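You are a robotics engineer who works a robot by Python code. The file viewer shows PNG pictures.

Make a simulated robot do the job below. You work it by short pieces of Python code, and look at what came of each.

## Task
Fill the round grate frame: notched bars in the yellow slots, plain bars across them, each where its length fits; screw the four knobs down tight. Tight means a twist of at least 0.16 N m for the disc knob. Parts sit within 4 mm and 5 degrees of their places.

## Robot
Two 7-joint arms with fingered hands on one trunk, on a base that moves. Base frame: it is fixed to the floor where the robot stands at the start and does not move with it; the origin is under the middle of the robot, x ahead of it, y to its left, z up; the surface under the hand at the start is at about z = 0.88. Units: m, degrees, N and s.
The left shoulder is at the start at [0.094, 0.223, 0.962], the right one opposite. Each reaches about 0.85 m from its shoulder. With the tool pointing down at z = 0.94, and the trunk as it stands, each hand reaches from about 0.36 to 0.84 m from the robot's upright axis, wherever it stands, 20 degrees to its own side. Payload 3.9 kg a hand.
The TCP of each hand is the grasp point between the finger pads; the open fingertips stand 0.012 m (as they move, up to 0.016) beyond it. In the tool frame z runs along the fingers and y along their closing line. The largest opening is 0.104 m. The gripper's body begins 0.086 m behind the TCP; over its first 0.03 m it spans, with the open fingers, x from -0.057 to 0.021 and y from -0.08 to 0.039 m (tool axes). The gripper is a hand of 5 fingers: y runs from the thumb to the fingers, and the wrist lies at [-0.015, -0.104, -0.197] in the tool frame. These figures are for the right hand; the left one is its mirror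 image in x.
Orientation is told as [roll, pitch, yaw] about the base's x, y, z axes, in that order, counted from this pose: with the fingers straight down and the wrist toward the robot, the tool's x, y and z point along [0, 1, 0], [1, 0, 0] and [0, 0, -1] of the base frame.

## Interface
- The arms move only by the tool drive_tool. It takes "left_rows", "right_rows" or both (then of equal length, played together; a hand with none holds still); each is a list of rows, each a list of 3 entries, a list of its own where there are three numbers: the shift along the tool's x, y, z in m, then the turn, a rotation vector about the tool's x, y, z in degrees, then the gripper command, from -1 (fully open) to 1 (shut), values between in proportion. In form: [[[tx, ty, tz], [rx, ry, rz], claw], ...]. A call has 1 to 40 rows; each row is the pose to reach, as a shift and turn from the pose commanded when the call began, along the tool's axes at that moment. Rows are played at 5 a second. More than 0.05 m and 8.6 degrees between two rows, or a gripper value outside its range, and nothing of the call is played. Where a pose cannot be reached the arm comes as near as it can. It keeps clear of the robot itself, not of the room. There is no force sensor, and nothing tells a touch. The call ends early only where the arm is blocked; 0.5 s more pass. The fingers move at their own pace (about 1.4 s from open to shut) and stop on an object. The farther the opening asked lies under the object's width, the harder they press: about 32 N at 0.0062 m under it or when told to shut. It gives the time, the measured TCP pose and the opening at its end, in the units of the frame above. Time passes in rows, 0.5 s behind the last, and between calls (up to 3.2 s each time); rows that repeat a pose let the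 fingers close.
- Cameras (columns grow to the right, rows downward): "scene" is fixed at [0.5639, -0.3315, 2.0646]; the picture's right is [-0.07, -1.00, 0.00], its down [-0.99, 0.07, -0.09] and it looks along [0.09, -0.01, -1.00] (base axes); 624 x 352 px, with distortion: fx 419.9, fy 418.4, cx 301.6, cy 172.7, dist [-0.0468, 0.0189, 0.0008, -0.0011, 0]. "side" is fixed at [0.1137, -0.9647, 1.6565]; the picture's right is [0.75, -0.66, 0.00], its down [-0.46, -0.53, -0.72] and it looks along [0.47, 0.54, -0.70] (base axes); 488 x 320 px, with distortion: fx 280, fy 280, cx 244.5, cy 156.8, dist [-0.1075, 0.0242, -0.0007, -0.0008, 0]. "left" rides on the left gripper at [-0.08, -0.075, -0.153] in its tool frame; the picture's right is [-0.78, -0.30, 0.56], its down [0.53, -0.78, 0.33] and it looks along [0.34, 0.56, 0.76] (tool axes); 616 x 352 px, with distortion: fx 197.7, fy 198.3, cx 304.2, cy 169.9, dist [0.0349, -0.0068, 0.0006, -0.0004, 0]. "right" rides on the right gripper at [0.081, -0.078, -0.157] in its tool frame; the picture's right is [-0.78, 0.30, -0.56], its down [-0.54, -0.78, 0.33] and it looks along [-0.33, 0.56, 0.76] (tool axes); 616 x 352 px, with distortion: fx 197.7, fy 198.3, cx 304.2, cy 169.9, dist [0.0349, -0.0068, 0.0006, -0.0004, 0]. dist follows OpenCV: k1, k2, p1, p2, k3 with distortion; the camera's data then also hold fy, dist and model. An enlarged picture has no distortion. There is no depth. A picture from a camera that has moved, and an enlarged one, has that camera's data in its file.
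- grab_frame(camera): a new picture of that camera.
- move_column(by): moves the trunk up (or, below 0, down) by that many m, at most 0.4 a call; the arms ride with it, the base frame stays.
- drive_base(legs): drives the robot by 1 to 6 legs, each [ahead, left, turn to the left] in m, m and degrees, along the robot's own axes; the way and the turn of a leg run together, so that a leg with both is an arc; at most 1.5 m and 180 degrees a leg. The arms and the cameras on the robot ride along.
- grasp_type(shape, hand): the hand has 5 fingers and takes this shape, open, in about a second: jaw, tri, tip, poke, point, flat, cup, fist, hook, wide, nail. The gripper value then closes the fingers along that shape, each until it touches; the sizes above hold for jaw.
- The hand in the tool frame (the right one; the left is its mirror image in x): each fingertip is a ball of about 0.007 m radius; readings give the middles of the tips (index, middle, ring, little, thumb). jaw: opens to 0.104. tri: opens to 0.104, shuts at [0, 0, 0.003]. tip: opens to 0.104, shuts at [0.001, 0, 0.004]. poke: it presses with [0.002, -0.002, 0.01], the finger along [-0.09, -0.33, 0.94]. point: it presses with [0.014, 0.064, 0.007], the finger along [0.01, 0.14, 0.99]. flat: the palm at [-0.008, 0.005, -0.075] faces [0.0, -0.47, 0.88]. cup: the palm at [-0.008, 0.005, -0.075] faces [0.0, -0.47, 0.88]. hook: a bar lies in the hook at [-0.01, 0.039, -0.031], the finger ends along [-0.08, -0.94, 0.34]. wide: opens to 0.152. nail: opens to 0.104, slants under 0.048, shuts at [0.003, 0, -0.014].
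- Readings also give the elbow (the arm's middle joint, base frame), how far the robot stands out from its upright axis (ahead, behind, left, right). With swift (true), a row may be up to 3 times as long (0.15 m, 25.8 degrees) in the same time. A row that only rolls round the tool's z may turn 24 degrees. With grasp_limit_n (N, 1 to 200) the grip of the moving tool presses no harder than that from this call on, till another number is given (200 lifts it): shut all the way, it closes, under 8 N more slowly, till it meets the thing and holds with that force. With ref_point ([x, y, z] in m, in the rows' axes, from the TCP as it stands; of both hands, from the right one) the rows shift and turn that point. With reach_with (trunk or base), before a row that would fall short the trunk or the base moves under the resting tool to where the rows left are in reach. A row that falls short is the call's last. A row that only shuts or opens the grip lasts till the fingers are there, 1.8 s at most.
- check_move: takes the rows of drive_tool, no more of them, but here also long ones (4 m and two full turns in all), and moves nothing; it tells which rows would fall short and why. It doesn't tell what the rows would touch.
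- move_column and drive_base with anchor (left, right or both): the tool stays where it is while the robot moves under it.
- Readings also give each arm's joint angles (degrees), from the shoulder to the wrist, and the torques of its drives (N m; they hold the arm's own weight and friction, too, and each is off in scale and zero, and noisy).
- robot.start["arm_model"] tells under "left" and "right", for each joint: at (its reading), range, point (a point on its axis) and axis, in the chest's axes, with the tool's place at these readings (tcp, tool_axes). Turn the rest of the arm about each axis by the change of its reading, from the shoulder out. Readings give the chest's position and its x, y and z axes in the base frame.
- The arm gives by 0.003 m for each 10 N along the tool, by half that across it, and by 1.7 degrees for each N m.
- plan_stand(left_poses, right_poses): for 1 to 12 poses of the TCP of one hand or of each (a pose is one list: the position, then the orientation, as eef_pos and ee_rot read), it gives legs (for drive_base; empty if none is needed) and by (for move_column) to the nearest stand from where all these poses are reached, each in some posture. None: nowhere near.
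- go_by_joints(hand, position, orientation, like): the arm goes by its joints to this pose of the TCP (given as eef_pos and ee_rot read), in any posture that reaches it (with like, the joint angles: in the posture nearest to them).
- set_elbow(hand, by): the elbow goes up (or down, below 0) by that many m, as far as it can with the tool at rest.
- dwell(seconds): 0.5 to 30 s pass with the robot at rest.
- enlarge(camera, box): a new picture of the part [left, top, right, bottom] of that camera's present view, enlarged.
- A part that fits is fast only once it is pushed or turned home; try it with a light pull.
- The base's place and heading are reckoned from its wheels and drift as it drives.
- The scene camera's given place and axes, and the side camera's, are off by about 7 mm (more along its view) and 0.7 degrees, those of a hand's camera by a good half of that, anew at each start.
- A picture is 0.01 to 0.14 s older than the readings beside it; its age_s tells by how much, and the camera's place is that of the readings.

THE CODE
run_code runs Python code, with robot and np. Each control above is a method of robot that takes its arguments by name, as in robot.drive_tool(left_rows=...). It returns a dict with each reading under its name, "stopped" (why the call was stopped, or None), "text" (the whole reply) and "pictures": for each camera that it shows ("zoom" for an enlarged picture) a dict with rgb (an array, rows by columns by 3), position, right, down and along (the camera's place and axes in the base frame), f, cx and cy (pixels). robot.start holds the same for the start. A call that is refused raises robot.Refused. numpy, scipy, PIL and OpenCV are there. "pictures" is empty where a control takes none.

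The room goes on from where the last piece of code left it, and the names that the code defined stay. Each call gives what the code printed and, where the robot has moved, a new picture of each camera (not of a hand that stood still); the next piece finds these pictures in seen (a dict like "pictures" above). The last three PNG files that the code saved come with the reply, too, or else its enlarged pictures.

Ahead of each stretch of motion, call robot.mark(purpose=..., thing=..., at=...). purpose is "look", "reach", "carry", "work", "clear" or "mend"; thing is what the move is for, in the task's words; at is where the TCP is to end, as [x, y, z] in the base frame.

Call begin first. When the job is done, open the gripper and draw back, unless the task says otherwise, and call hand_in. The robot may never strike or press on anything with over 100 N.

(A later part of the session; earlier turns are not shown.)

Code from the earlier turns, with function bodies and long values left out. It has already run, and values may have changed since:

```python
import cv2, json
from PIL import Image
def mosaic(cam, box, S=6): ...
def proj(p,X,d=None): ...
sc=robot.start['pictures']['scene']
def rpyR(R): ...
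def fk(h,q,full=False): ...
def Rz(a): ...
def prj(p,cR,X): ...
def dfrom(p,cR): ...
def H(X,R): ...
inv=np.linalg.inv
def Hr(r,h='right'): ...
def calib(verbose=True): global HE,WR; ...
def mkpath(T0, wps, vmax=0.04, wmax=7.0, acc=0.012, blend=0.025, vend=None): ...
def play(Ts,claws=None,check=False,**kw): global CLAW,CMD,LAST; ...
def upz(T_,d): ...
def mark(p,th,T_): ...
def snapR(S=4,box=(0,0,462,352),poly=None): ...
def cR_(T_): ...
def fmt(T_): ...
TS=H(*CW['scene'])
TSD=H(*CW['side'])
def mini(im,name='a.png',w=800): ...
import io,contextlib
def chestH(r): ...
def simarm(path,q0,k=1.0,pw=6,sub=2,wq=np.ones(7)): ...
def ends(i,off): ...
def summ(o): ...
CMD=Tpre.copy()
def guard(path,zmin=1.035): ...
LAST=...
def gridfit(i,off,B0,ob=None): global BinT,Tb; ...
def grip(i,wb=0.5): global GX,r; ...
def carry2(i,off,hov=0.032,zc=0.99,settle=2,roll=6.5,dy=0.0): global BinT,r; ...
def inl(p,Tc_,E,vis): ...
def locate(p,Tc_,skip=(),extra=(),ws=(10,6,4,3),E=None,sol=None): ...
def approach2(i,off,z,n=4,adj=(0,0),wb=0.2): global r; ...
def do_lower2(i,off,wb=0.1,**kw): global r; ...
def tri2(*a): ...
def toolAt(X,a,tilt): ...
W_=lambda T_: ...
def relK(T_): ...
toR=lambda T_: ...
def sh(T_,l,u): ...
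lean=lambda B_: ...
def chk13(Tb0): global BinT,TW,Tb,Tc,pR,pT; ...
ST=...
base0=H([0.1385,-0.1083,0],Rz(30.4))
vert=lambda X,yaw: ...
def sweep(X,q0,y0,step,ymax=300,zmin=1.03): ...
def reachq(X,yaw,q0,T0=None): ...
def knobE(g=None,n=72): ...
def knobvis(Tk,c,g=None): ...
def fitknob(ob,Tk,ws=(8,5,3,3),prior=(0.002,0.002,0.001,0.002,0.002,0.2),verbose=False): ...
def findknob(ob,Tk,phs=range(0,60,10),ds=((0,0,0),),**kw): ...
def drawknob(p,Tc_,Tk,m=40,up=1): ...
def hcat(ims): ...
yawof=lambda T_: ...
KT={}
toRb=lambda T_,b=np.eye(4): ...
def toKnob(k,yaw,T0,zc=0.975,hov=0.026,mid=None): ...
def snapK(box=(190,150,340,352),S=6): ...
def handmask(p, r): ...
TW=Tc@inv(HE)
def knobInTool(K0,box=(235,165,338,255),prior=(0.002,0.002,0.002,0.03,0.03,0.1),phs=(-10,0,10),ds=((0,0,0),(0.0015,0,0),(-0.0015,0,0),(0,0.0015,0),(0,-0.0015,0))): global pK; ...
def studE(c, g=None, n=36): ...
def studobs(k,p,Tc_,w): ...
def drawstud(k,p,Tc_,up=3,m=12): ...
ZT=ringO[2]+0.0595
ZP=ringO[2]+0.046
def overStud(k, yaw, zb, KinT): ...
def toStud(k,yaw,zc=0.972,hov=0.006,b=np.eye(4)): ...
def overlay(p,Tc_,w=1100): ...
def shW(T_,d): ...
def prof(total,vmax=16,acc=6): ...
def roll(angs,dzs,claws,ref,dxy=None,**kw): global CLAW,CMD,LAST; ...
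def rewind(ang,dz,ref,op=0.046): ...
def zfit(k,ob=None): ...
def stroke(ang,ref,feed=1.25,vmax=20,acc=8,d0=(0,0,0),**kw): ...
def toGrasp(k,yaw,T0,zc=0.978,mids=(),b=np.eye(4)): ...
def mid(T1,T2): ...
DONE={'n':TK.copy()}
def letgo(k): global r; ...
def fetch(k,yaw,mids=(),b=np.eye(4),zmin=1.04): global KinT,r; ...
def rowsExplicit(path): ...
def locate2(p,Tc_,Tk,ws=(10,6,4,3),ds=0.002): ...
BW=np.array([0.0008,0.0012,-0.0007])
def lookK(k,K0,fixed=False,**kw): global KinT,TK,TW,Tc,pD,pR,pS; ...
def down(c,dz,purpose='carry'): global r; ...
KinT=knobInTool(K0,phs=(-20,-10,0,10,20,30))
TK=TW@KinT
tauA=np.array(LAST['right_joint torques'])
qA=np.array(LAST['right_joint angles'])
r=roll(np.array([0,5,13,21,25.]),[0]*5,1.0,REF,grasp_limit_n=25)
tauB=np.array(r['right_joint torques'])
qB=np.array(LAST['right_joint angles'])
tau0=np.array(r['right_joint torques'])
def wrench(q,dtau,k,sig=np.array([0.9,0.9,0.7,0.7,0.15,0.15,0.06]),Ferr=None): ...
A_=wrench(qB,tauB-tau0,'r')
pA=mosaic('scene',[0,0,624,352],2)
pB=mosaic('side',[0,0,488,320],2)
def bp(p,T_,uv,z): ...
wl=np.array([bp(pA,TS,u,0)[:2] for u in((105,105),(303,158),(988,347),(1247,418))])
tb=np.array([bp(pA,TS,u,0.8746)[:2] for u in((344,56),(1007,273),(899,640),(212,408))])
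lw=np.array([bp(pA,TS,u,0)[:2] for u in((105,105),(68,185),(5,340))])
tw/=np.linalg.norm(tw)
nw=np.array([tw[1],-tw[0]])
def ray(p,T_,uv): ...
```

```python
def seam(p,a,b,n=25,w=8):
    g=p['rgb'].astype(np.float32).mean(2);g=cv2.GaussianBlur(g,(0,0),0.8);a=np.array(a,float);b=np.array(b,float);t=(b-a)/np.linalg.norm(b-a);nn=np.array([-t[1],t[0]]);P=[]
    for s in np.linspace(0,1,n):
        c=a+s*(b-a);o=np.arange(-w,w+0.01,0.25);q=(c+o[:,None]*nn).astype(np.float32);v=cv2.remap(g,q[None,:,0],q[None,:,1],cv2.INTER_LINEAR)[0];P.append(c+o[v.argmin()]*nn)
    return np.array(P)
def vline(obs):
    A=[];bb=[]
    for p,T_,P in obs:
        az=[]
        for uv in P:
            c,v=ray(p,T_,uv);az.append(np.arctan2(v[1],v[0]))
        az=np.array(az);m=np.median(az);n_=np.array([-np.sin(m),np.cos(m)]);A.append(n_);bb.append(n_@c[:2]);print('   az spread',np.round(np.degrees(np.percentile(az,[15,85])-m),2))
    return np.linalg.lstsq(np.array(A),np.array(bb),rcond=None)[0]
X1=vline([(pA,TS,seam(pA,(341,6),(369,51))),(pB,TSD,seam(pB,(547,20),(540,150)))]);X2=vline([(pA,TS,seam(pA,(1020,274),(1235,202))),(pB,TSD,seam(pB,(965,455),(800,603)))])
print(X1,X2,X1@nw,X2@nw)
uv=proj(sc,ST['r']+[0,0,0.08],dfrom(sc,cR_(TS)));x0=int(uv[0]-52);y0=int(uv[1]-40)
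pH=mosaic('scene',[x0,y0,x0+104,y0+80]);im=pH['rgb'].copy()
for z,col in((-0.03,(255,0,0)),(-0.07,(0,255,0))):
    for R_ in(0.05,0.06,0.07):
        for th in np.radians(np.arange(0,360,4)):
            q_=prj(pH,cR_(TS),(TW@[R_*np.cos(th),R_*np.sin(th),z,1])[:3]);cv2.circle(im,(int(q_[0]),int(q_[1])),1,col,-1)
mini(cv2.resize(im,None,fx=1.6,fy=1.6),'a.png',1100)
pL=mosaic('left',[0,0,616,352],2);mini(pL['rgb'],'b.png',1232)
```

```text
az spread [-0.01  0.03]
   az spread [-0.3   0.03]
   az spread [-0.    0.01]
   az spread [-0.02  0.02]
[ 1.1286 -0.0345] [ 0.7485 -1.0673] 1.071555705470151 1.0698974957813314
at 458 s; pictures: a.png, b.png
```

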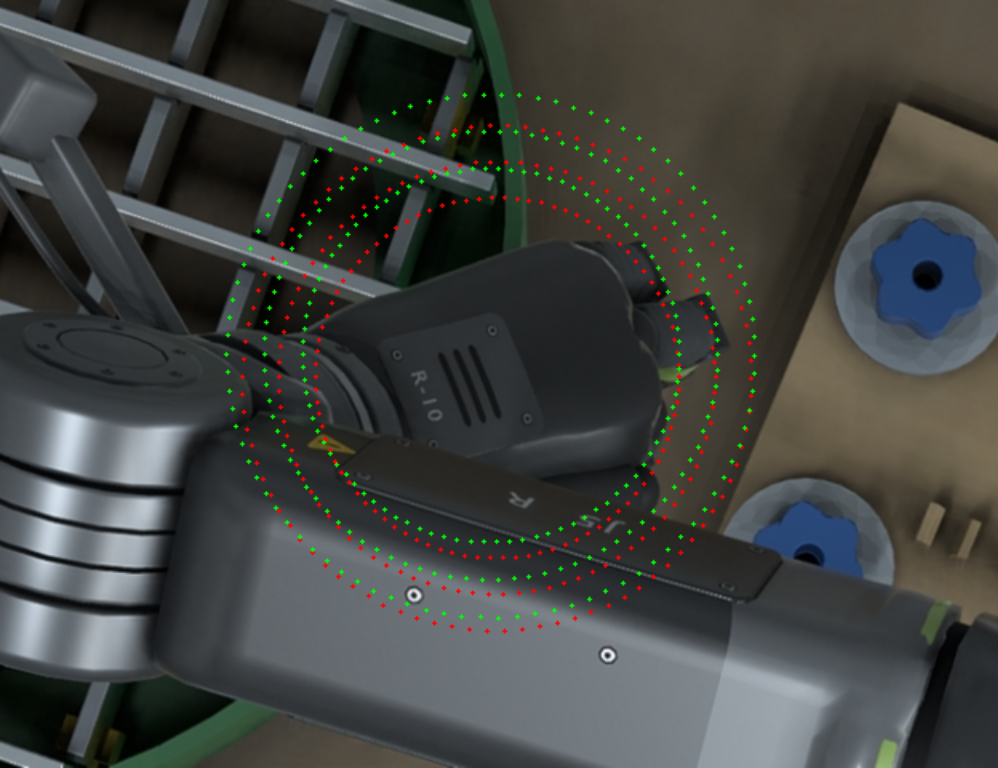

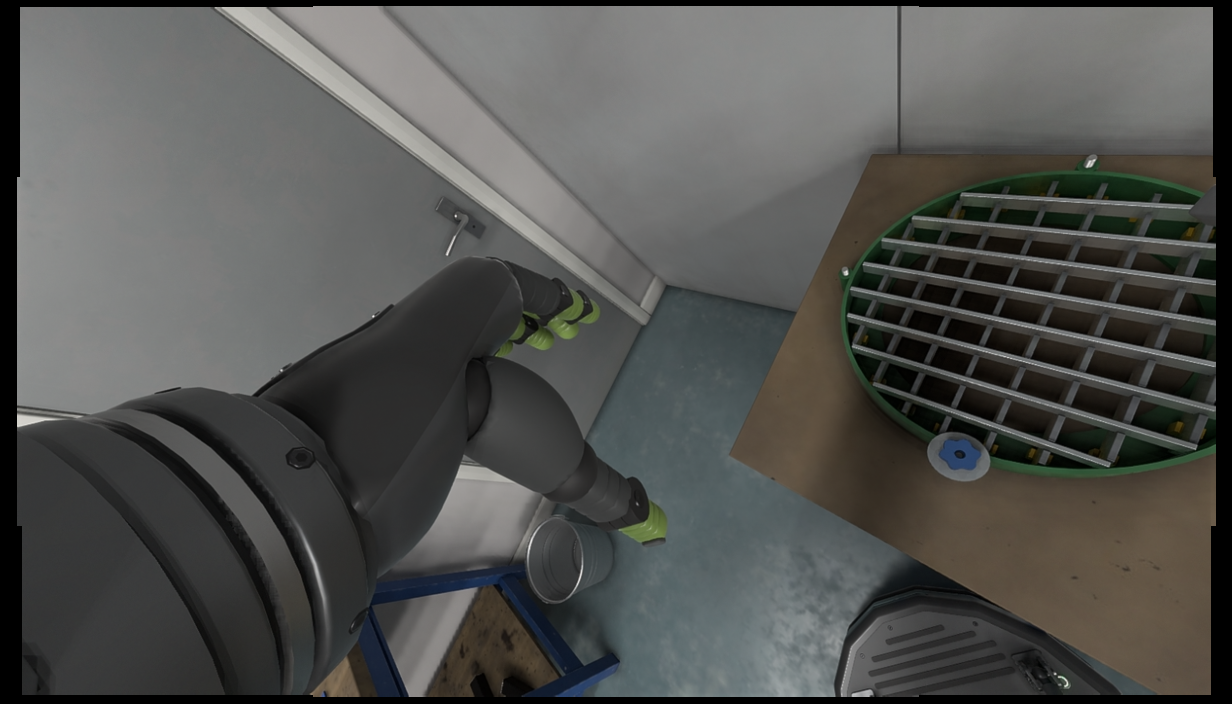

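```python
CH0=chestH(LAST);qn=np.array(LAST['right_joint angles'])
te=np.array([0.392,0.92]);ne=np.array([0.92,-0.392])
def standH(s,hd,dn=0): return H(np.r_[np.array([0.1385,-0.1083])+s*te+dn*ne,0],Rz(hd))
def sweep2(X,q0,y0,step,ymax):
    q=np.array(q0,float);y=y0;out=[]
    while abs(y-y0)<ymax:
        o=simarm([vert(X,y+step)],q,1,6,sub=2)[-1]
        if o[1]>0.0007 or o[2][2]<1.03 or o[0][3]<22: break
        q=o[0];y+=step;out.append((y,q,o[2][2]))
    return y,q,min([x[2] for x in out]+[9])
qs=[110,45,-110,80,75,-60,45]
for s in(0.15,0.25,0.35,0.45):
    for hd in(15,30,45,60):
        CH=standH(s,hd)@inv(base0)@CH0;line='s %.2f hd %d'%(s,hd)
        for k,y0,lo,hi in(('f',-10,75,80),('l',50,160,170)):
            Xr=(inv(WR)@np.r_[ST[k][:2],0.942,1])[:3];o=reachq(Xr,y0,qs)
            a=sweep2(Xr,o[0],y0,-10,lo);b=sweep2(Xr,o[0],y0,10,hi);line+=' | %s e%.3f %d..%d elb %.2f q4 %d/%d'%(k,o[1],a[0],b[0],min(a[2],b[2]),a[1][3],b[1][3])
        for k,y in(('K4',32.7),('K3',92.7)):
            o=reachq((inv(WR)@np.r_[KT[k][:2,3],0.9067,1])[:3],y,qs);line+=' | %s e%.3f elb %.2f %s'%(k,o[1],o[2][2],np.round(o[0][[0,1,3,5]]).astype(int).tolist())
        print(line)
CH=CH0
```

```text
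s 0.15 hd 15 | f e0.000 -60..40 elb 1.13 q4 28/27 | l e0.000 -70..90 elb 1.13 q4 27/35 | K4 e0.000 elb 1.12 [109, 93, 82, -56] | K3 e0.000 elb 1.13 [103, 90, 79, -86]
s 0.15 hd 30 | f e0.000 -90..60 elb 1.14 q4 29/35 | l e0.000 -90..130 elb 1.13 q4 44/22 | K4 e0.000 elb 1.07 [118, 119, 87, -68] | K3 e0.000 elb 1.08 [114, 115, 85, -96]
s 0.15 hd 45 | f e0.000 -90..70 elb 1.11 q4 55/40 | l e0.000 -70..160 elb 1.14 q4 81/36 | K4 e0.000 elb 1.04 [117, 139, 86, -77] | K3 e0.000 elb 1.06 [113, 136, 84, -105]
s 0.15 hd 60 | f e0.000 -90..70 elb 1.06 q4 66/44 | l e0.000 -50..170 elb 1.08 q4 103/54 | K4 e0.041 elb 0.99 [126, 147, 78, -95] | K3 e0.040 elb 1.04 [114, 147, 77, -115]
s 0.25 hd 15 | f e0.000 -80..50 elb 1.13 q4 36/25 | l e0.000 -90..120 elb 1.13 q4 53/33 | K4 e0.000 elb 1.11 [113, 99, 71, -65] | K3 e0.000 elb 1.12 [107, 95, 68, -97]
s 0.25 hd 30 | f e0.000 -90..70 elb 1.14 q4 53/24 | l e0.000 -80..160 elb 1.14 q4 81/40 | K4 e0.000 elb 1.06 [120, 122, 73, -78] | K3 e0.000 elb 1.08 [114, 118, 71, -107]
s 0.25 hd 45 | f e0.000 -90..70 elb 1.08 q4 68/39 | l e0.000 -60..180 elb 1.10 q4 105/60 | K4 e0.000 elb 1.05 [115, 139, 68, -85] | K3 e0.000 elb 1.07 [108, 136, 66, -113]
s 0.25 hd 60 | f e0.000 -90..70 elb 1.04 q4 74/37 | l e0.000 -40..150 elb 1.05 q4 121/74 | K4 e0.000 elb 1.01 [123, 145, 54, -103] | K3 e0.031 elb 1.09 [103, 147, 53, -115]
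s 0.35 hd 15 | f e0.000 -90..50 elb 1.14 q4 44/22 | l e0.000 -90..150 elb 1.14 q4 78/39 | K4 e0.000 elb 1.11 [116, 98, 50, -75] | K3 e0.000 elb 1.12 [109, 94, 48, -108]
s 0.35 hd 30 | f e0.000 -90..60 elb 1.11 q4 63/32 | l e0.000 -70..170 elb 1.12 q4 104/61 | K4 e0.000 elb 1.07 [119, 118, 49, -87] | K3 e0.003 elb 1.10 [109, 115, 47, -115]
s 0.35 hd 45 | f e0.000 -90..70 elb 1.06 q4 73/23 | l e0.000 -50..160 elb 1.07 q4 122/75 | K4 e0.000 elb 1.08 [108, 130, 35, -92] | K3 e0.012 elb 1.11 [99, 129, 34, -115]
s 0.35 hd 60 | f e0.000 -90..60 elb 1.04 q4 75/27 | l e0.000 50..50 elb 9.00 q4 113/113 | K4 e0.047 elb 1.06 [115, 137, 28, -105] | K3 e0.062 elb 1.11 [99, 147, 43, -115]
s 0.45 hd 15 | f e0.000 -90..40 elb 1.14 q4 51/24 | l e0.000 -80..150 elb 1.14 q4 99/56 | K4 e0.288 elb 1.19 [170, 80, 2, -81] | K3 e0.069 elb 1.07 [76, 70, 2, -115]
s 0.45 hd 30 | f e0.000 -90..50 elb 1.09 q4 66/25 | l e0.000 -70..160 elb 1.09 q4 115/72 | K4 e0.251 elb 1.26 [170, 69, 2, -86] | K3 e0.030 elb 1.13 [105, 98, 2, -115]
s 0.45 hd 45 | f e0.000 -90..50 elb 1.05 q4 72/22 | l e0.000 -50..130 elb 1.04 q4 129/83 | K4 e1.024 elb 1.04 [-66, -23, 2, -115] | K3 e0.936 elb 1.04 [-66, -23, 2, -115]
s 0.45 hd 60 | f e0.000 -90..30 elb 1.05 q4 70/35 | l e0.032 50..50 elb 9.00 q4 109/109 | K4 e0.722 elb 1.03 [-66, -8, 144, 115] | K3 e1.151 elb 1.42 [170, -23, 2, -115]
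at 458 s; pictures: none, as the robot has not moved
```

```python
fetch('K4',-27.3);ONTRAY=['K3']
print('wall clearance of wrist', 1.0705-(WR@CMD@[-0.015,-0.104,-0.197,1])[:2]@nw)
```

```text
sim n12 minelb 1.098 err 0.0000 marg 1 j6 80 [125, 100, -120, 111, 50, -80, 72]
  sim n12 minelb 1.103 err 0.0000 marg 1 j6 79 [119, 99, -115, 111, 51, -79, 73]
t 462.2 n 13 stop None err [ 0.2 -0.2 -1.2] [ 0.25 -0.12  0.14] open 0.0264 q [126, 100, -121, 111, 50, -81, 73] elb z 1.0988
[[0.0092, 0.0164, 0.0051], [-0.0077, 0.02, 0.0041], [0.0, -0.0246, 0.0029]]
knob in tool: base [-2.4 -1.6 21.1] grip-level [-2.6 -1.5  4.6] tilt x,y [ 0.6 -0.4] phase 58.4 inl 109
wall clearance of wrist 0.31003833375103507
at 462 s; pictures: scene, right, side, a.png
```

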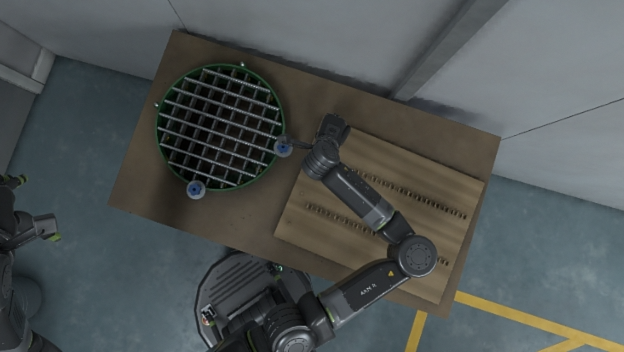

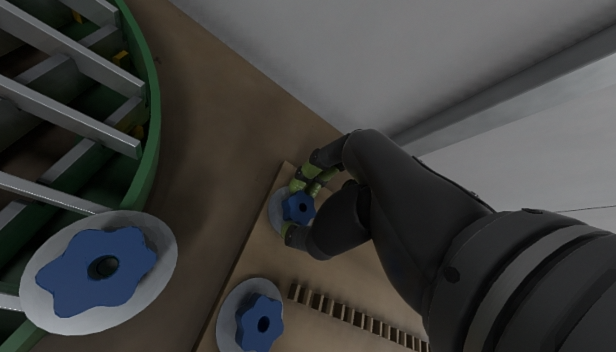

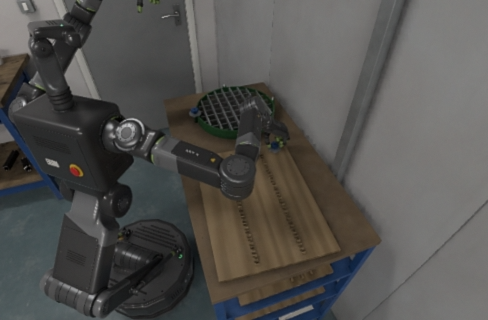

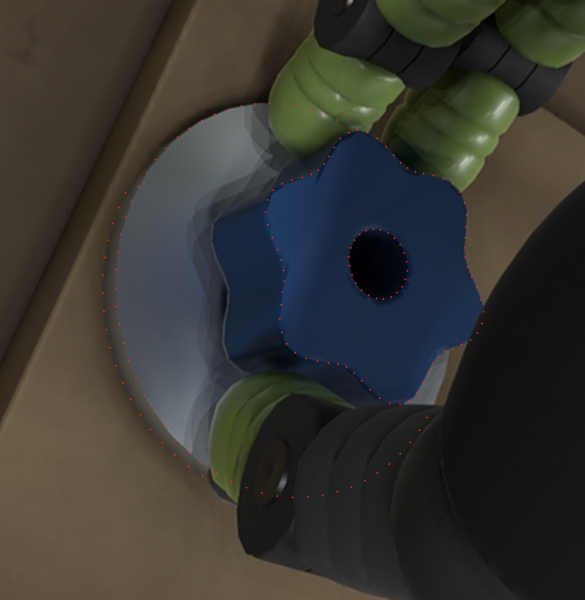

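```python
Tu=upz(CMD,0.08);path=mkpath(CMD,[Tu],acc=0.007,vmax=0.03);guard(path,1.05)
dW=0.23*te-0.008*ne;leg=(Rz(30.4).T@np.r_[dW,0])[:2];print('leg',leg)
Te=Tu.copy();Te[:2,3]+=dW
mark('carry','knob',Te);r=play(path);print(np.array(r['right_fingertips'])[[0,1,4]].tolist())
assert r['right_opening']>0.02
rb=r;r=robot.drive_base(legs=[[float(leg[0]),float(leg[1]),0.0]]);LAST=r;print(r['text'])
```

```text
sim n7 minelb 1.099 err 0.0000 marg 24 j6 80 [132, 98, -112, 110, 56, -91, 65]
  sim n7 minelb 1.100 err 0.0000 marg 24 j6 80 [126, 97, -107, 110, 57, -91, 66]
leg [0.1801 0.1433]
t 464.1 n 7 stop None err [-1.9 -1.3  0.2] [ 0.35 -0.12  0.14] open 0.024 q [130, 98, -110, 110, 56, -92, 66] elb z 1.1064
[[0.009, 0.0148, 0.0043], [-0.0093, 0.0181, 0.0043], [0.0004, -0.0216, 0.0025]]
clock: 466.4
left_eef_pos: [0.6723, 0.3269, 1.3557]
left_ee_rot: [0.0, 0.0, 30.4]
left_opening: 0.1038
left_shape: jaw
left_fingertips: [[-0.0063, 0.0581, 0.0027], [0.0111, 0.0579, 0.004], [0.0278, 0.0606, 0.0004], [0.0435, 0.057, -0.0195], [-0.0007, -0.0594, 0.0014]]
left_joint angles: [129.8, -10.2, -44.9, 38.4, 50.8, -114.7, 39.0]
left_joint torques: [16.18, 3.38, 1.69, 0.25, -0.42, 0.74, -0.07]
left_elbow: [0.391, 0.3747, 1.3247]
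right_eef_pos: [0.8378, -0.217, 0.9916]
right_ee_rot: [-0.1, 0.3, -27.4]
right_opening: 0.024
right_shape: tri
right_fingertips: [[0.009, 0.0148, 0.0043], [-0.0093, 0.0181, 0.0043], [-0.0252, -0.0046, -0.0651], [-0.0372, -0.0068, -0.0709], [0.0004, -0.0216, 0.0025]]
right_joint angles: [129.6, 97.7, -109.5, 110.3, 56.3, -92.2, 65.6]
right_joint torques: [3.68, -7.73, 6.92, 0.72, -0.6, 0.58, 0.11]
right_elbow: [0.5149, -0.3666, 1.1088]
trunk travel left (down, up): [-0.246, 0.146]
robot x, y, heading: [0.2216, 0.1024, 30.3]
stands out: [0.579, 0.396, 0.283, 0.642]
chest position: [0.218, 0.0949, 1.1304]
chest axes: [[0.8601, 0.5042, -0.078], [-0.5055, 0.8628, 0.0029], [0.0688, 0.037, 0.9969]]
at 466 s; pictures: scene, right, left, side
```

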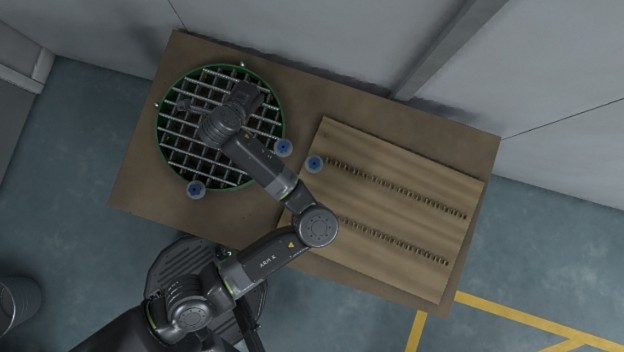

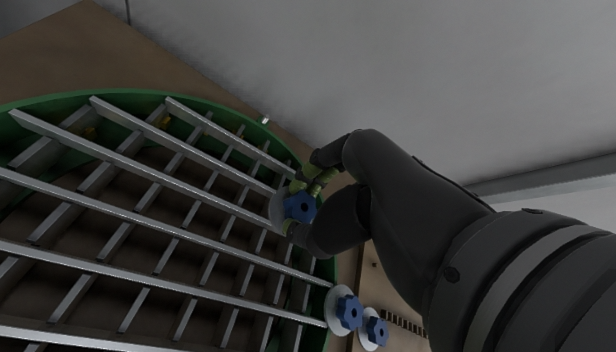

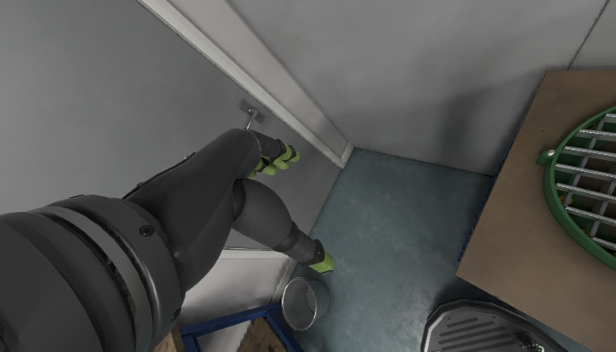

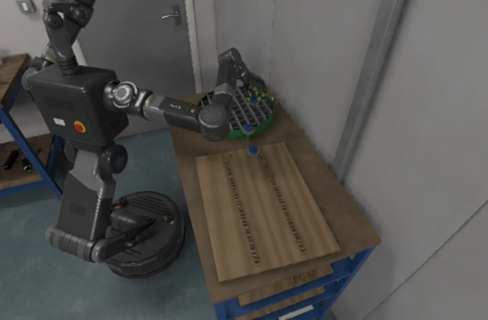

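```python
bx=r['robot x, y, heading'];base1=H([bx[0],bx[1],0],Rz(bx[2]))
CMDride=base1@inv(base0)@CMD;print('ride vs read',fmt(inv(CMDride)@Hr(r)))
pR=snapR(4,box=(0,0,616,352));T0_=WR@Hr(r);T0_[:3,3]+=BW;cands=[]
for dx in(-0.006,0,0.006):
    for dy in(-0.006,0,0.006):
        T1_=T0_.copy();T1_[:2,3]+=[dx,dy]
        with contextlib.redirect_stdout(io.StringIO()) as so: T_=locate2(pR,T1_@HE,T1_@KinT,ws=(14,10,6,4,3),ds=0.003)
        cands.append((int(so.getvalue().split()[2]),T_))
cands.sort(key=lambda z:-z[0]);print([c[0] for c in cands]);Tc=cands[0][1];TW=Tc@inv(HE)
print('tool-read W',(TW[:3,3]-(WR@Hr(r))[:3,3])*1e3,fmt(inv(WR@Hr(r))@TW))
KinT=knobInTool(H([0.001,0.001,0],np.eye(3))@KinT);mini(overlay(pR,Tc),'a.png',1200)
```

```text
ride vs read [-3.2 -2.  -0.2][ 0.35 -0.12  0.04]
[2339, 2328, 1531, 1519, 1294, 1229, 1193, 1148, 755]
tool-read W [2.7793 7.5333 0.1835] [ 8.  -1.  -0.2][-0.19 -0.19 -0.02]
knob in tool: base [-3.  -1.  20.4] grip-level [-3.6 -0.8  3.9] tilt x,y [ 2.  -0.7] phase 59.3 inl 101
at 466 s; pictures: a.png
```

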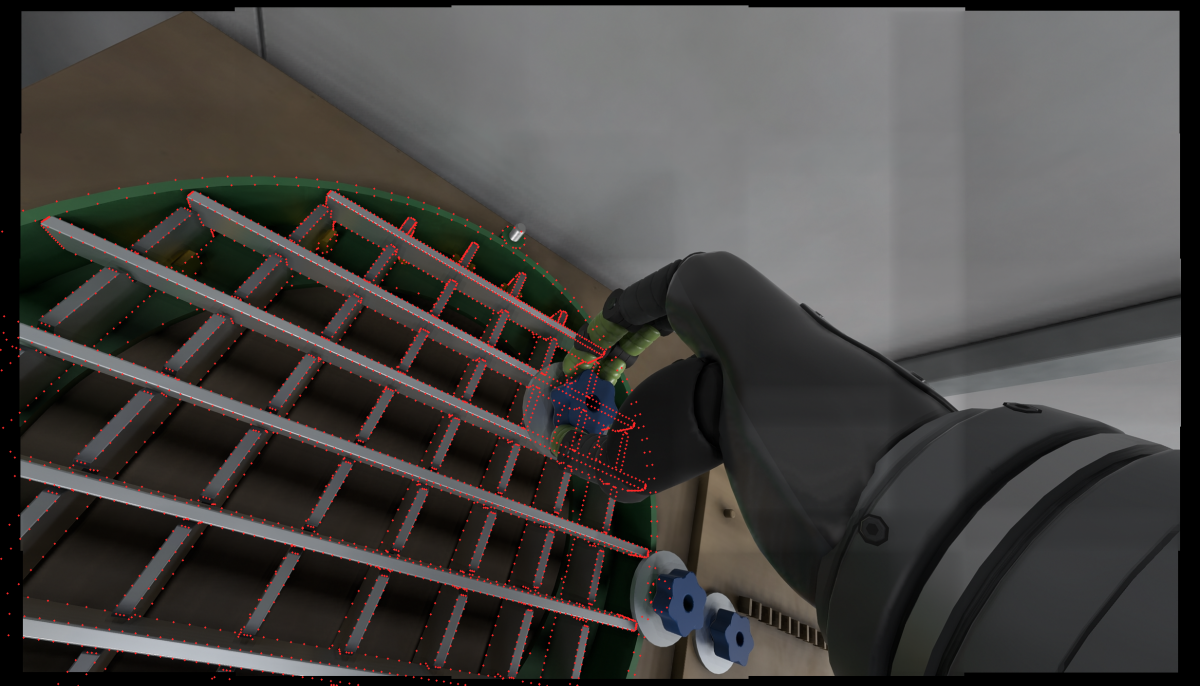

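```python
WR_old=WR.copy();WR=H([0.0020,0.0065,0],np.eye(3))@WR
CMD=Hr(r)@inv(inv(CMD)@Hr(rb)) if False else Hr(r)@inv(inv(Tu)@Hr(rb));print(fmt(inv(CMDride)@CMD),rpyR(CMD[:3,:3]),rpyR((WR@CMD)[:3,:3]))
SPH=np.array([[-0.009,0.058,-0.045,0.009],[0.008,0.05,-0.05,0.009],[-0.05,0.032,-0.09,0.01],[0,-0.058,-0.06,0.015],[0.087,-0.088,-0.17,0.027],[-0.015,-0.104,-0.197,0.06]])
def wallgap(T_): 
    X=SPH[:,:3]@(WR@T_)[:3,:3].T+(WR@T_)[:3,3];return 1.0705-X[:,:2]@nw-SPH[:,3]
bT=lambda yaw:H(vert([0,0,0],yaw)[:3,:3].T@BW,np.eye(3))
Th=toRb(overStud('f',60,ZT+0.005,KinT),bT(60));T2=upz(Th,0.014)
path=mkpath(CMD,[T2,Th],blend=[(0.05,0.011)],vmax=0.04,acc=0.009,wmax=7.5)
print([tuple(np.round((WR@T_)[:3,3],3).tolist()) for T_ in path]);print('gap on the way',np.array([wallgap(T_) for T_ in path]).min(0).round(3));guard(path,1.05)
REF=[-0.0033,-0.0009,0];Tl=upz(Th,-0.015);st=[Tl@H(np.array(REF)-Rz(x)@REF,Rz(x)) for x in prof(142,18,6)]
print('gap in the stroke',np.array([wallgap(T_) for T_ in st]).min(0).round(3))
print(robot.check_move(right_rows=rowsExplicit(path+[Tl]+st))['text']);o=simarm(path+[Tl]+st,r['right_joint angles'],1,6);print(summ(o),np.round(o[len(path)][0]))
```

```text
[-1.3 -0.7 -0.4][ 0.   0.  -0.1] [  0.0239  -0.0496 -27.2571] [ -0.    0.  -27.3]
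[(0.853, -0.206, 0.987), (0.857, -0.206, 0.987), (0.863, -0.206, 0.986), (0.872, -0.205, 0.985), (0.883, -0.205, 0.984), (0.894, -0.204, 0.983), (0.905, -0.204, 0.982), (0.916, -0.203, 0.981), (0.927, -0.203, 0.979), (0.937, -0.203, 0.978), (0.948, -0.202, 0.977), (0.959, -0.202, 0.976), (0.968, -0.201, 0.975), (0.974, -0.201, 0.972), (0.978, -0.201, 0.966), (0.978, -0.201, 0.96)]
gap on the way [0.055 0.073 0.018 0.078 0.157 0.026]
  sim n16 minelb 1.106 err 0.0000 marg 25 j6 63 [111, 69, -114, 36, 134, -75, -69]
  sim n16 minelb 1.108 err 0.0000 marg 25 j6 63 [106, 70, -103, 36, 128, -76, -67]
gap in the stroke [0.012 0.019 0.013 0.082 0.014 0.034]
every row is in reach
right fingertips at the last pose, as now bent (base frame): [[0.982, -0.227, 0.946], [0.965, -0.233, 0.946], [0.946, -0.212, 1.015], [0.934, -0.213, 1.021], [0.969, -0.192, 0.947]]
n28 minelb 1.107 err 0.0000 marg 21 j6 53 [111, 57, -118, 53, 70, -94, 106] [ 107.   70. -109.   36.  133.  -74.  -69.]
at 466 s; pictures: scene, side
```

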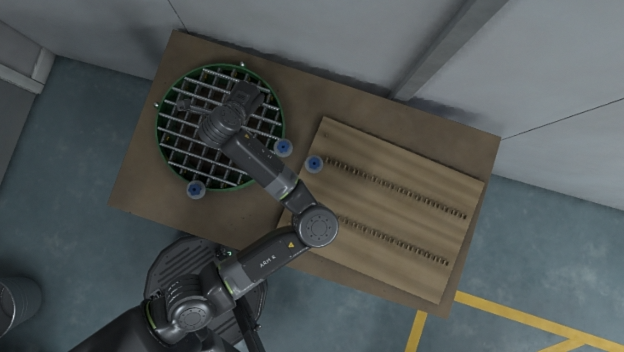

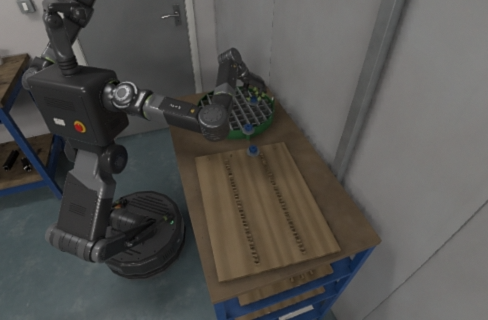

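```python
Th=toRb(overStud('f',62,ZT+0.005,KinT),bT(62));T2=upz(Th,0.014)
path=mkpath(CMD,[T2,Th],blend=[(0.05,0.011)],vmax=0.04,acc=0.009,wmax=7.5);guard(path,1.05)
mark('carry','knob',path[-1]);r=play(path);print(np.array(r['right_fingertips'])[[0,1,4]].tolist())
lookK('f',KinT,fixed=True)
def wallpic(name='b.png'):
    p=mosaic('scene',[170,0,320,120],6);im=p['rgb'].copy();s0=ST['f'][:2]@tw
    for z,col in((0.99,(255,0,0)),(1.04,(255,160,0)),(1.11,(255,255,0)),(1.14,(0,255,0))):
        for t in np.arange(-0.2,0.2,0.005):
            q_=prj(p,cR_(TS),np.r_[1.0705*nw+(s0+t)*tw,z]);cv2.circle(im,(int(q_[0]),int(q_[1])),1,col,-1)
    mini(im,name,900)
wallpic()
```

```text
sim n17 minelb 1.106 err 0.0000 marg 25 j6 63 [110, 68, -114, 33, 136, -77, -72]
  sim n17 minelb 1.108 err 0.0000 marg 25 j6 63 [105, 68, -102, 33, 128, -78, -70]
t 470.9 n 17 stop None err [ 1.8 -1.9 -0.1] [0.42 0.15 0.54] open 0.024 q [110, 70, -111, 37, 132, -76, -69] elb z 1.1619
[[0.009, 0.0148, 0.0043], [-0.0093, 0.0181, 0.0043], [0.0004, -0.0216, 0.0025]]
  locate inliers 1994 of starts [392, 1190, 1413, 1994]
knob in tool: base [-3.3 -0.8 21. ] grip-level [-3.9 -0.6  4.5] tilt x,y [ 2.2 -0.8] phase 58.6 inl 87
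  knob vs stud: dx,dy [-3.07 -3.8 ] base over post 17.57 tilt [ 2.5 -0. ] phase W 32.9 | tool-cmd (W) [-2.5 -2.5 -1. ] tool-read [ 0.  -1.7 -1.1] twist 0.46
     scene 82 [-3.35 -3.62] 17.62 [ 2.7 -0. ]
     side 113 [-3.22 -3.83] 17.86 [ 2.4 -0.1]
     all 270 [-3.22 -3.79] 17.76 [ 2.6 -0.1]
at 471 s; pictures: scene, right, side, a.png, b.png
```

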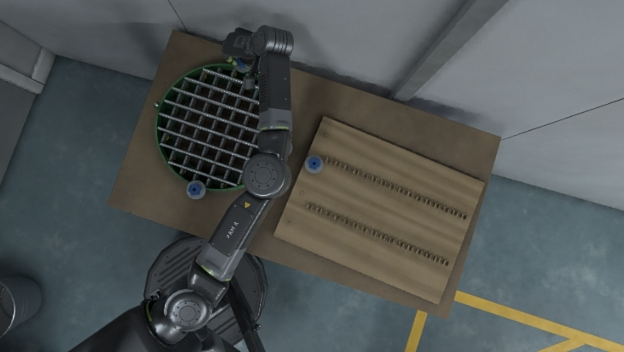

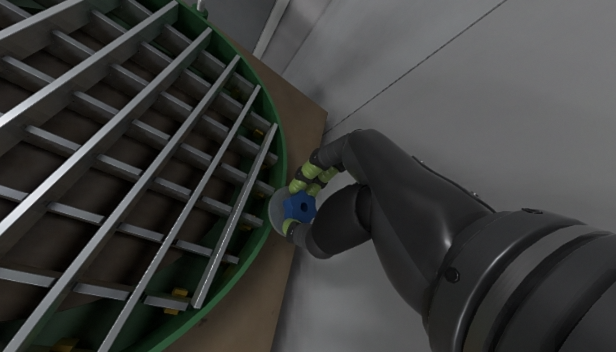

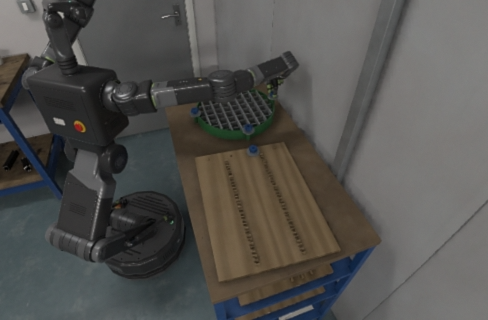

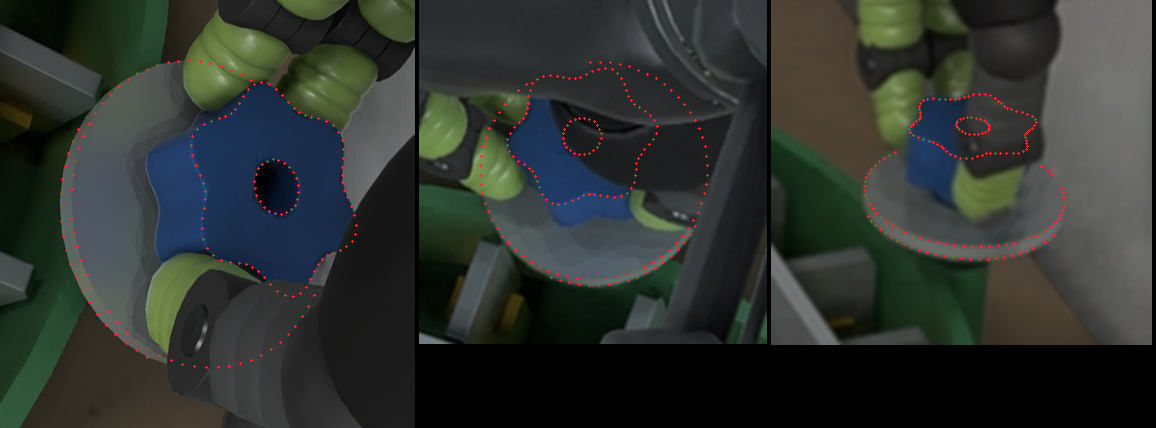

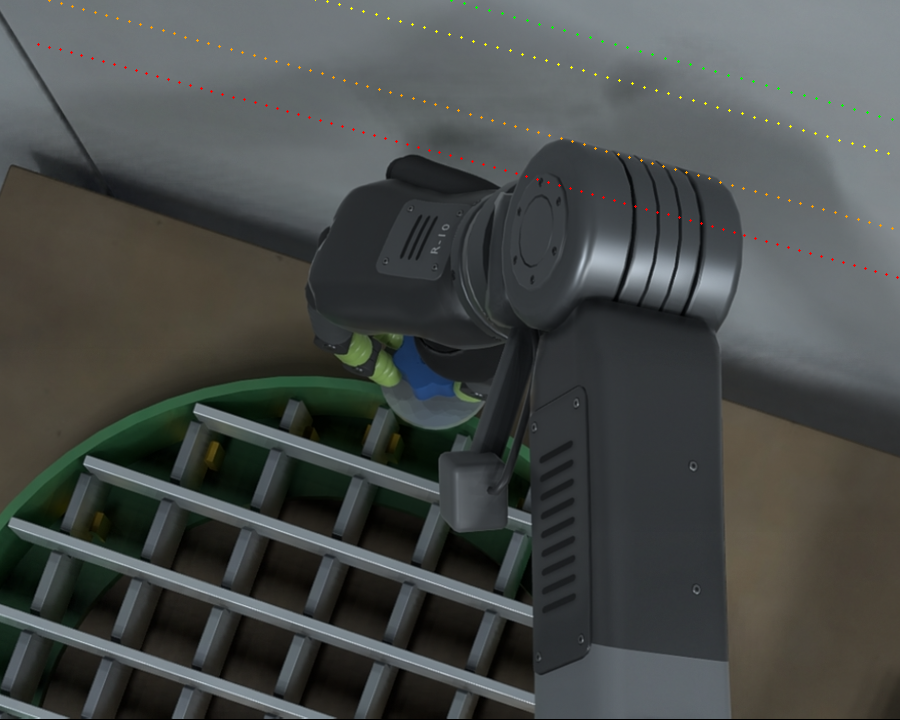

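```python
T0=CMD.copy();path=[shW(T0,[0.0012,0.0014,-0.0003]),shW(T0,[0.0026,0.0031,-0.001]),shW(T0,[0.003,0.0036,-0.002])]
mark('carry','knob',path[-1]);r=play(path);lookK('f',KinT,fixed=True)
```

```text
t 471.9 n 3 stop None err [ 1.3 -1.3  0.4] [0.42 0.15 0.54] open 0.0245 q [110, 69, -111, 36, 132, -76, -69] elb z 1.1565
  locate inliers 1893 of starts [455, 1117, 1343, 1893]
knob in tool: base [-2.5 -0.7 20.9] grip-level [-3.6 -0.5  4.5] tilt x,y [ 3.9 -0.7] phase 58.0 inl 87
  knob vs stud: dx,dy [-0.25  0.72] base over post 15.7 tilt [ 4.  -0.9] phase W 33.5 | tool-cmd (W) [-2.  -2.  -0.9] tool-read [-0.2 -1.5 -0.5] twist 0.49
     scene 81 [-0.31  0.81] 15.71 [ 4.1 -0.8]
     side 111 [-0.18  0.91] 16.01 [ 3.9 -0.9]
     all 274 [-0.44  0.71] 16.0 [ 4.  -0.9]
at 472 s; pictures: scene, right, side, a.png
```

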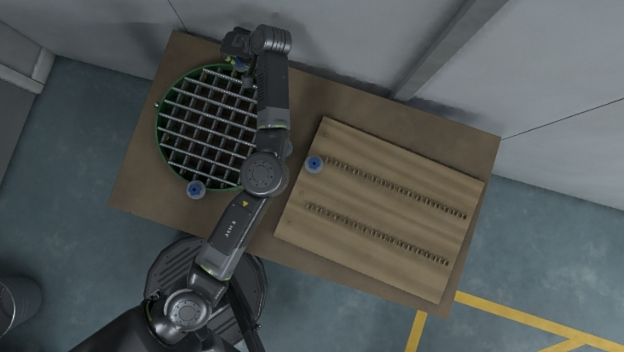

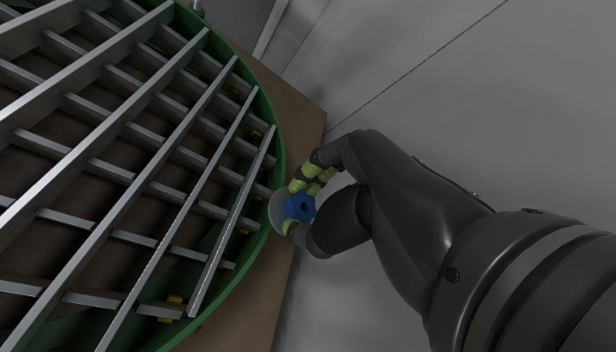

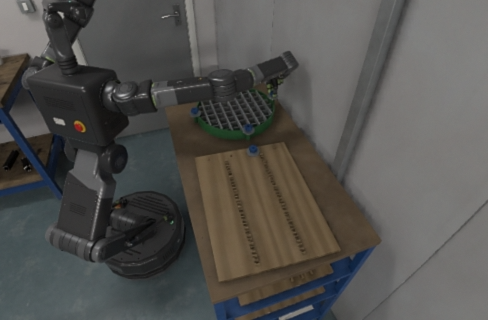

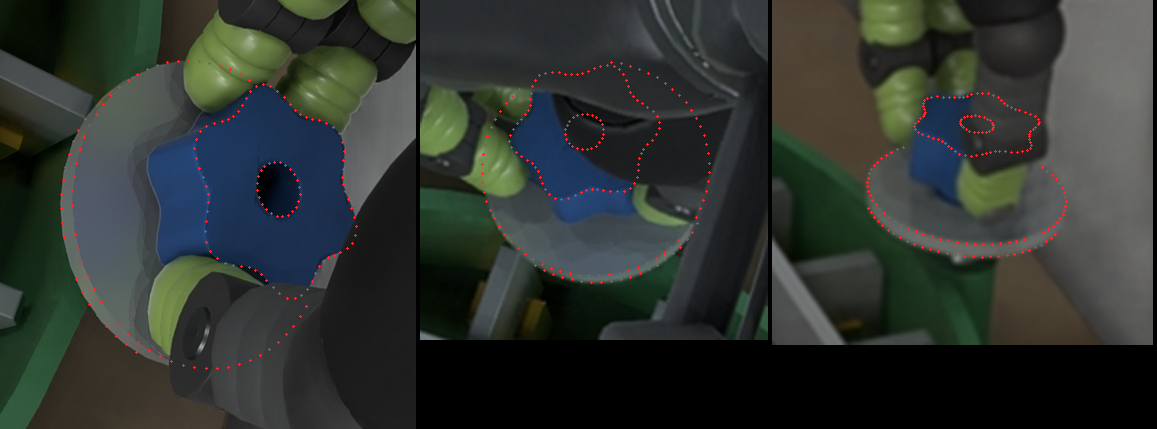

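```python
down([0.0,-0.0006],0.0055);lookK('f',KinT,fixed=True)
```

```text
t 472.8 n 3 stop None err [0.8 0.  0.5] [0.42 0.15 0.54] open 0.0245 q [109, 69, -111, 36, 133, -75, -69] elb z 1.1575
  tau [10.25, -3.91, 4.69, 0.07, 0.95, 0.46, 0.18]
  locate inliers 1842 of starts [369, 846, 1303, 1842]
knob in tool: base [-2.7 -0.9 20.9] grip-level [-3.7 -0.6  4.4] tilt x,y [ 3.2 -1.1] phase 58.3 inl 87
  knob vs stud: dx,dy [0.13 0.67] base over post 11.09 tilt [ 3.5 -0.2] phase W 33.2 | tool-cmd (W) [-1.8 -1.2 -0.1] tool-read [-1.1 -1.6  0.4] twist 0.49
     scene 76 [0.08 0.84] 11.17 [ 3.7 -0.2]
     side 114 [0.06 0.7 ] 11.42 [ 3.5 -0.3]
     all 276 [0.02 0.71] 11.25 [ 3.6 -0.3]
at 473 s; pictures: scene, right, side, a.png
```

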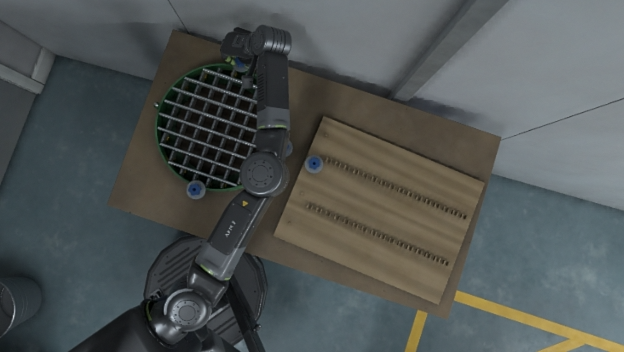

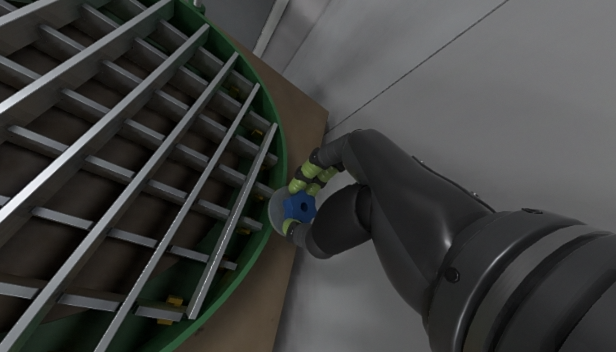

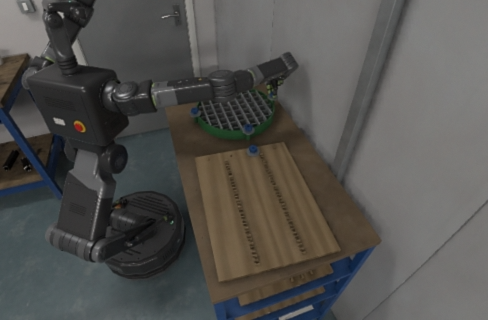

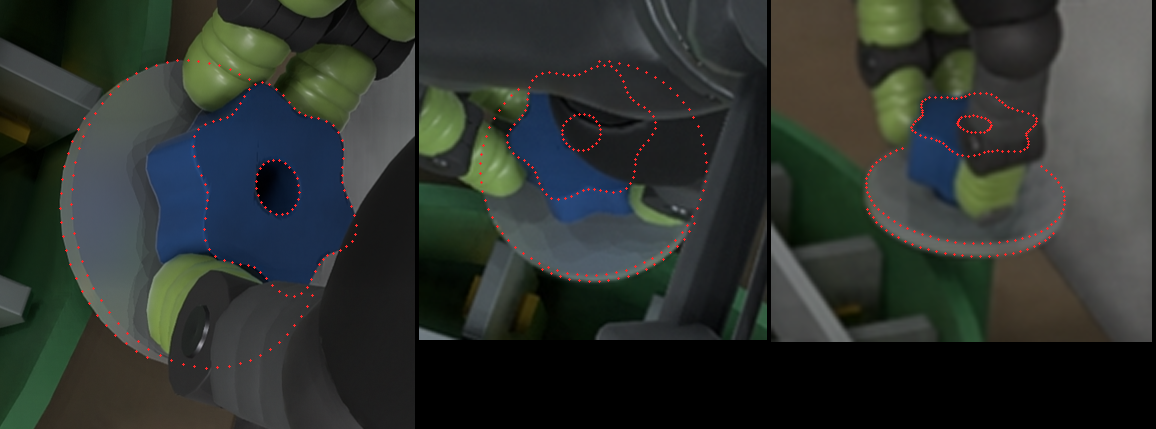

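```python
down([-0.0011,-0.0007],0.0087);lookK('f',KinT,fixed=True)
```

```text
t 474.3 n 4 stop None err [ 0.6 -1.5 -2.2] [0.02 0.15 0.14] open 0.0243 q [107, 69, -110, 36, 134, -75, -71] elb z 1.155
  tau [8.88, -2.54, 3.48, -0.55, 0.34, 0.53, 0.11]
  locate inliers 1772 of starts [455, 891, 1451, 1772]
knob in tool: base [-3.3 -0.4 20.7] grip-level [-3.6 -0.3  4.2] tilt x,y [ 1.1 -0.3] phase 58.3 inl 87
  knob vs stud: dx,dy [-0.13  0.23] base over post 3.96 tilt [ 1.2 -0.2] phase W 33.7 | tool-cmd (W) [-1.7 -1.2  1.3] tool-read [-0.5 -0.2 -0.9] twist 0.03
     scene 88 [-0.34  0.29] 4.03 [ 1.3 -0. ]
     side 114 [-0.08  0.06] 4.16 [1.1 0. ]
     all 272 [-0.2   0.16] 4.06 [1.2 0. ]
at 474 s; pictures: scene, right, side, a.png
```

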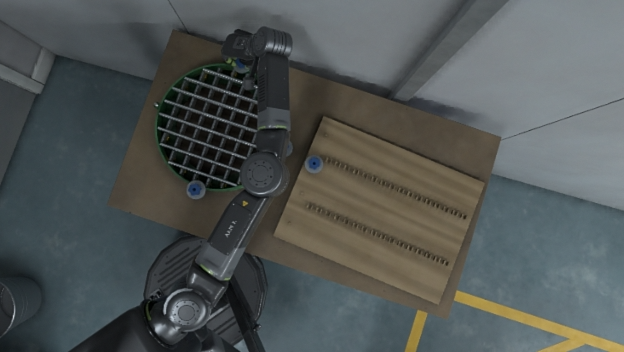

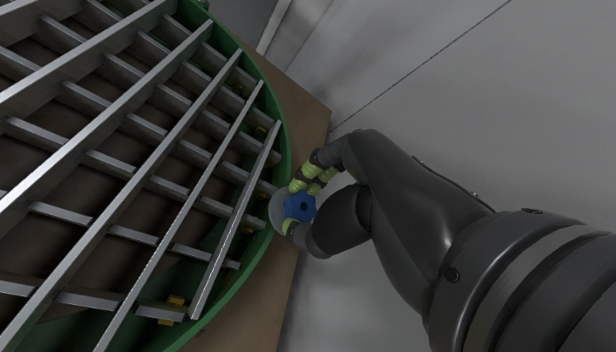

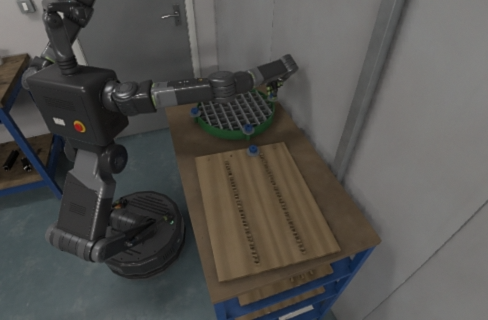

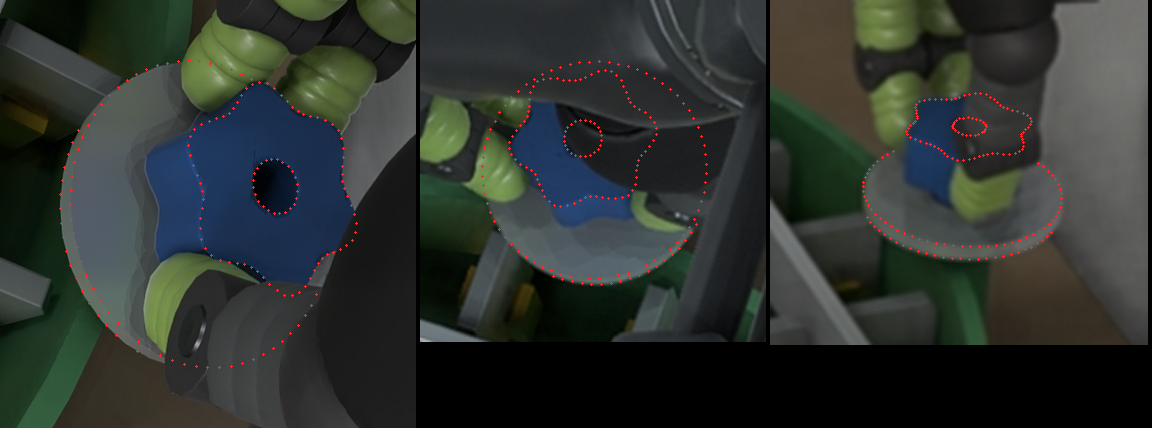

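```python
p=mosaic('scene',[170,0,320,120],6)
for uv in((440,455),(506,452),(508,530),(445,532)):
    print([np.round((inv(TW)@np.r_[bp(p,TS,uv,z),1])[:3],3).tolist() for z in(1.10,1.125)])
REF=[-0.0034,-0.0003,0];a=prof(142,16,5)
g=np.array([wallgap(CMD@H(np.array(REF)-Rz(x)@REF,Rz(x))) for x in a]).min(0);print(g.round(3))
assert g.min()>0.008
mark('work','knob',CMD);r=roll(a,a/142*0.0005,1.0,REF)
BW=np.array([-0.0003,-0.0002,-0.0005]);lookK('f',KinT,fixed=True,phs=(-20,-10,0,10,20,30));wallpic()
```

```text
[[0.07, -0.063, -0.155], [0.076, -0.069, -0.18]]
[[0.059, -0.086, -0.155], [0.065, -0.092, -0.18]]
[[0.087, -0.1, -0.155], [0.093, -0.105, -0.18]]
[[0.098, -0.077, -0.155], [0.103, -0.083, -0.18]]
[0.011 0.018 0.012 0.079 0.018 0.028]
t 476.9 n 12 stop None err [-2.3  1.4 -1.6] [-0.19 -0.05  0.04] open 0.024 q [113, 58, -121, 56, 70, -93, 106] elb z 1.1781 room [20.0, -140.0]
  tips [[8.9, 14.8, 4.4], [-8.9, 18.1, 3.7], [-1.5, -21.0, 1.6]] tau [10.48, -4.64, 4.53, -0.45, 0.2, -0.17, 0.01]
  locate inliers 541 of starts [172, 381, 538, 541]
knob in tool: base [-4.2 -0.4 20.4] grip-level [-4.5 -0.1  3.9] tilt x,y [ 1. -1.] phase 57.4 inl 99
  knob vs stud: dx,dy [-0.1   0.46] base over post 3.18 tilt [-0.7 -0.8] phase W 13.0 | tool-cmd (W) [-1.  -0.9  0.7] tool-read [ 1.   0.9 -0.9] twist -0.36
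     scene 43 [-0.24  0.34] 3.22 [-1.  -0.8]
     side 128 [1.05 0.84] 3.37 [-0.5 -0.5]
     all 249 [0.03 0.56] 3.67 [-0.5 -0.4]
at 477 s; pictures: scene, right, side, a.png, b.png
```

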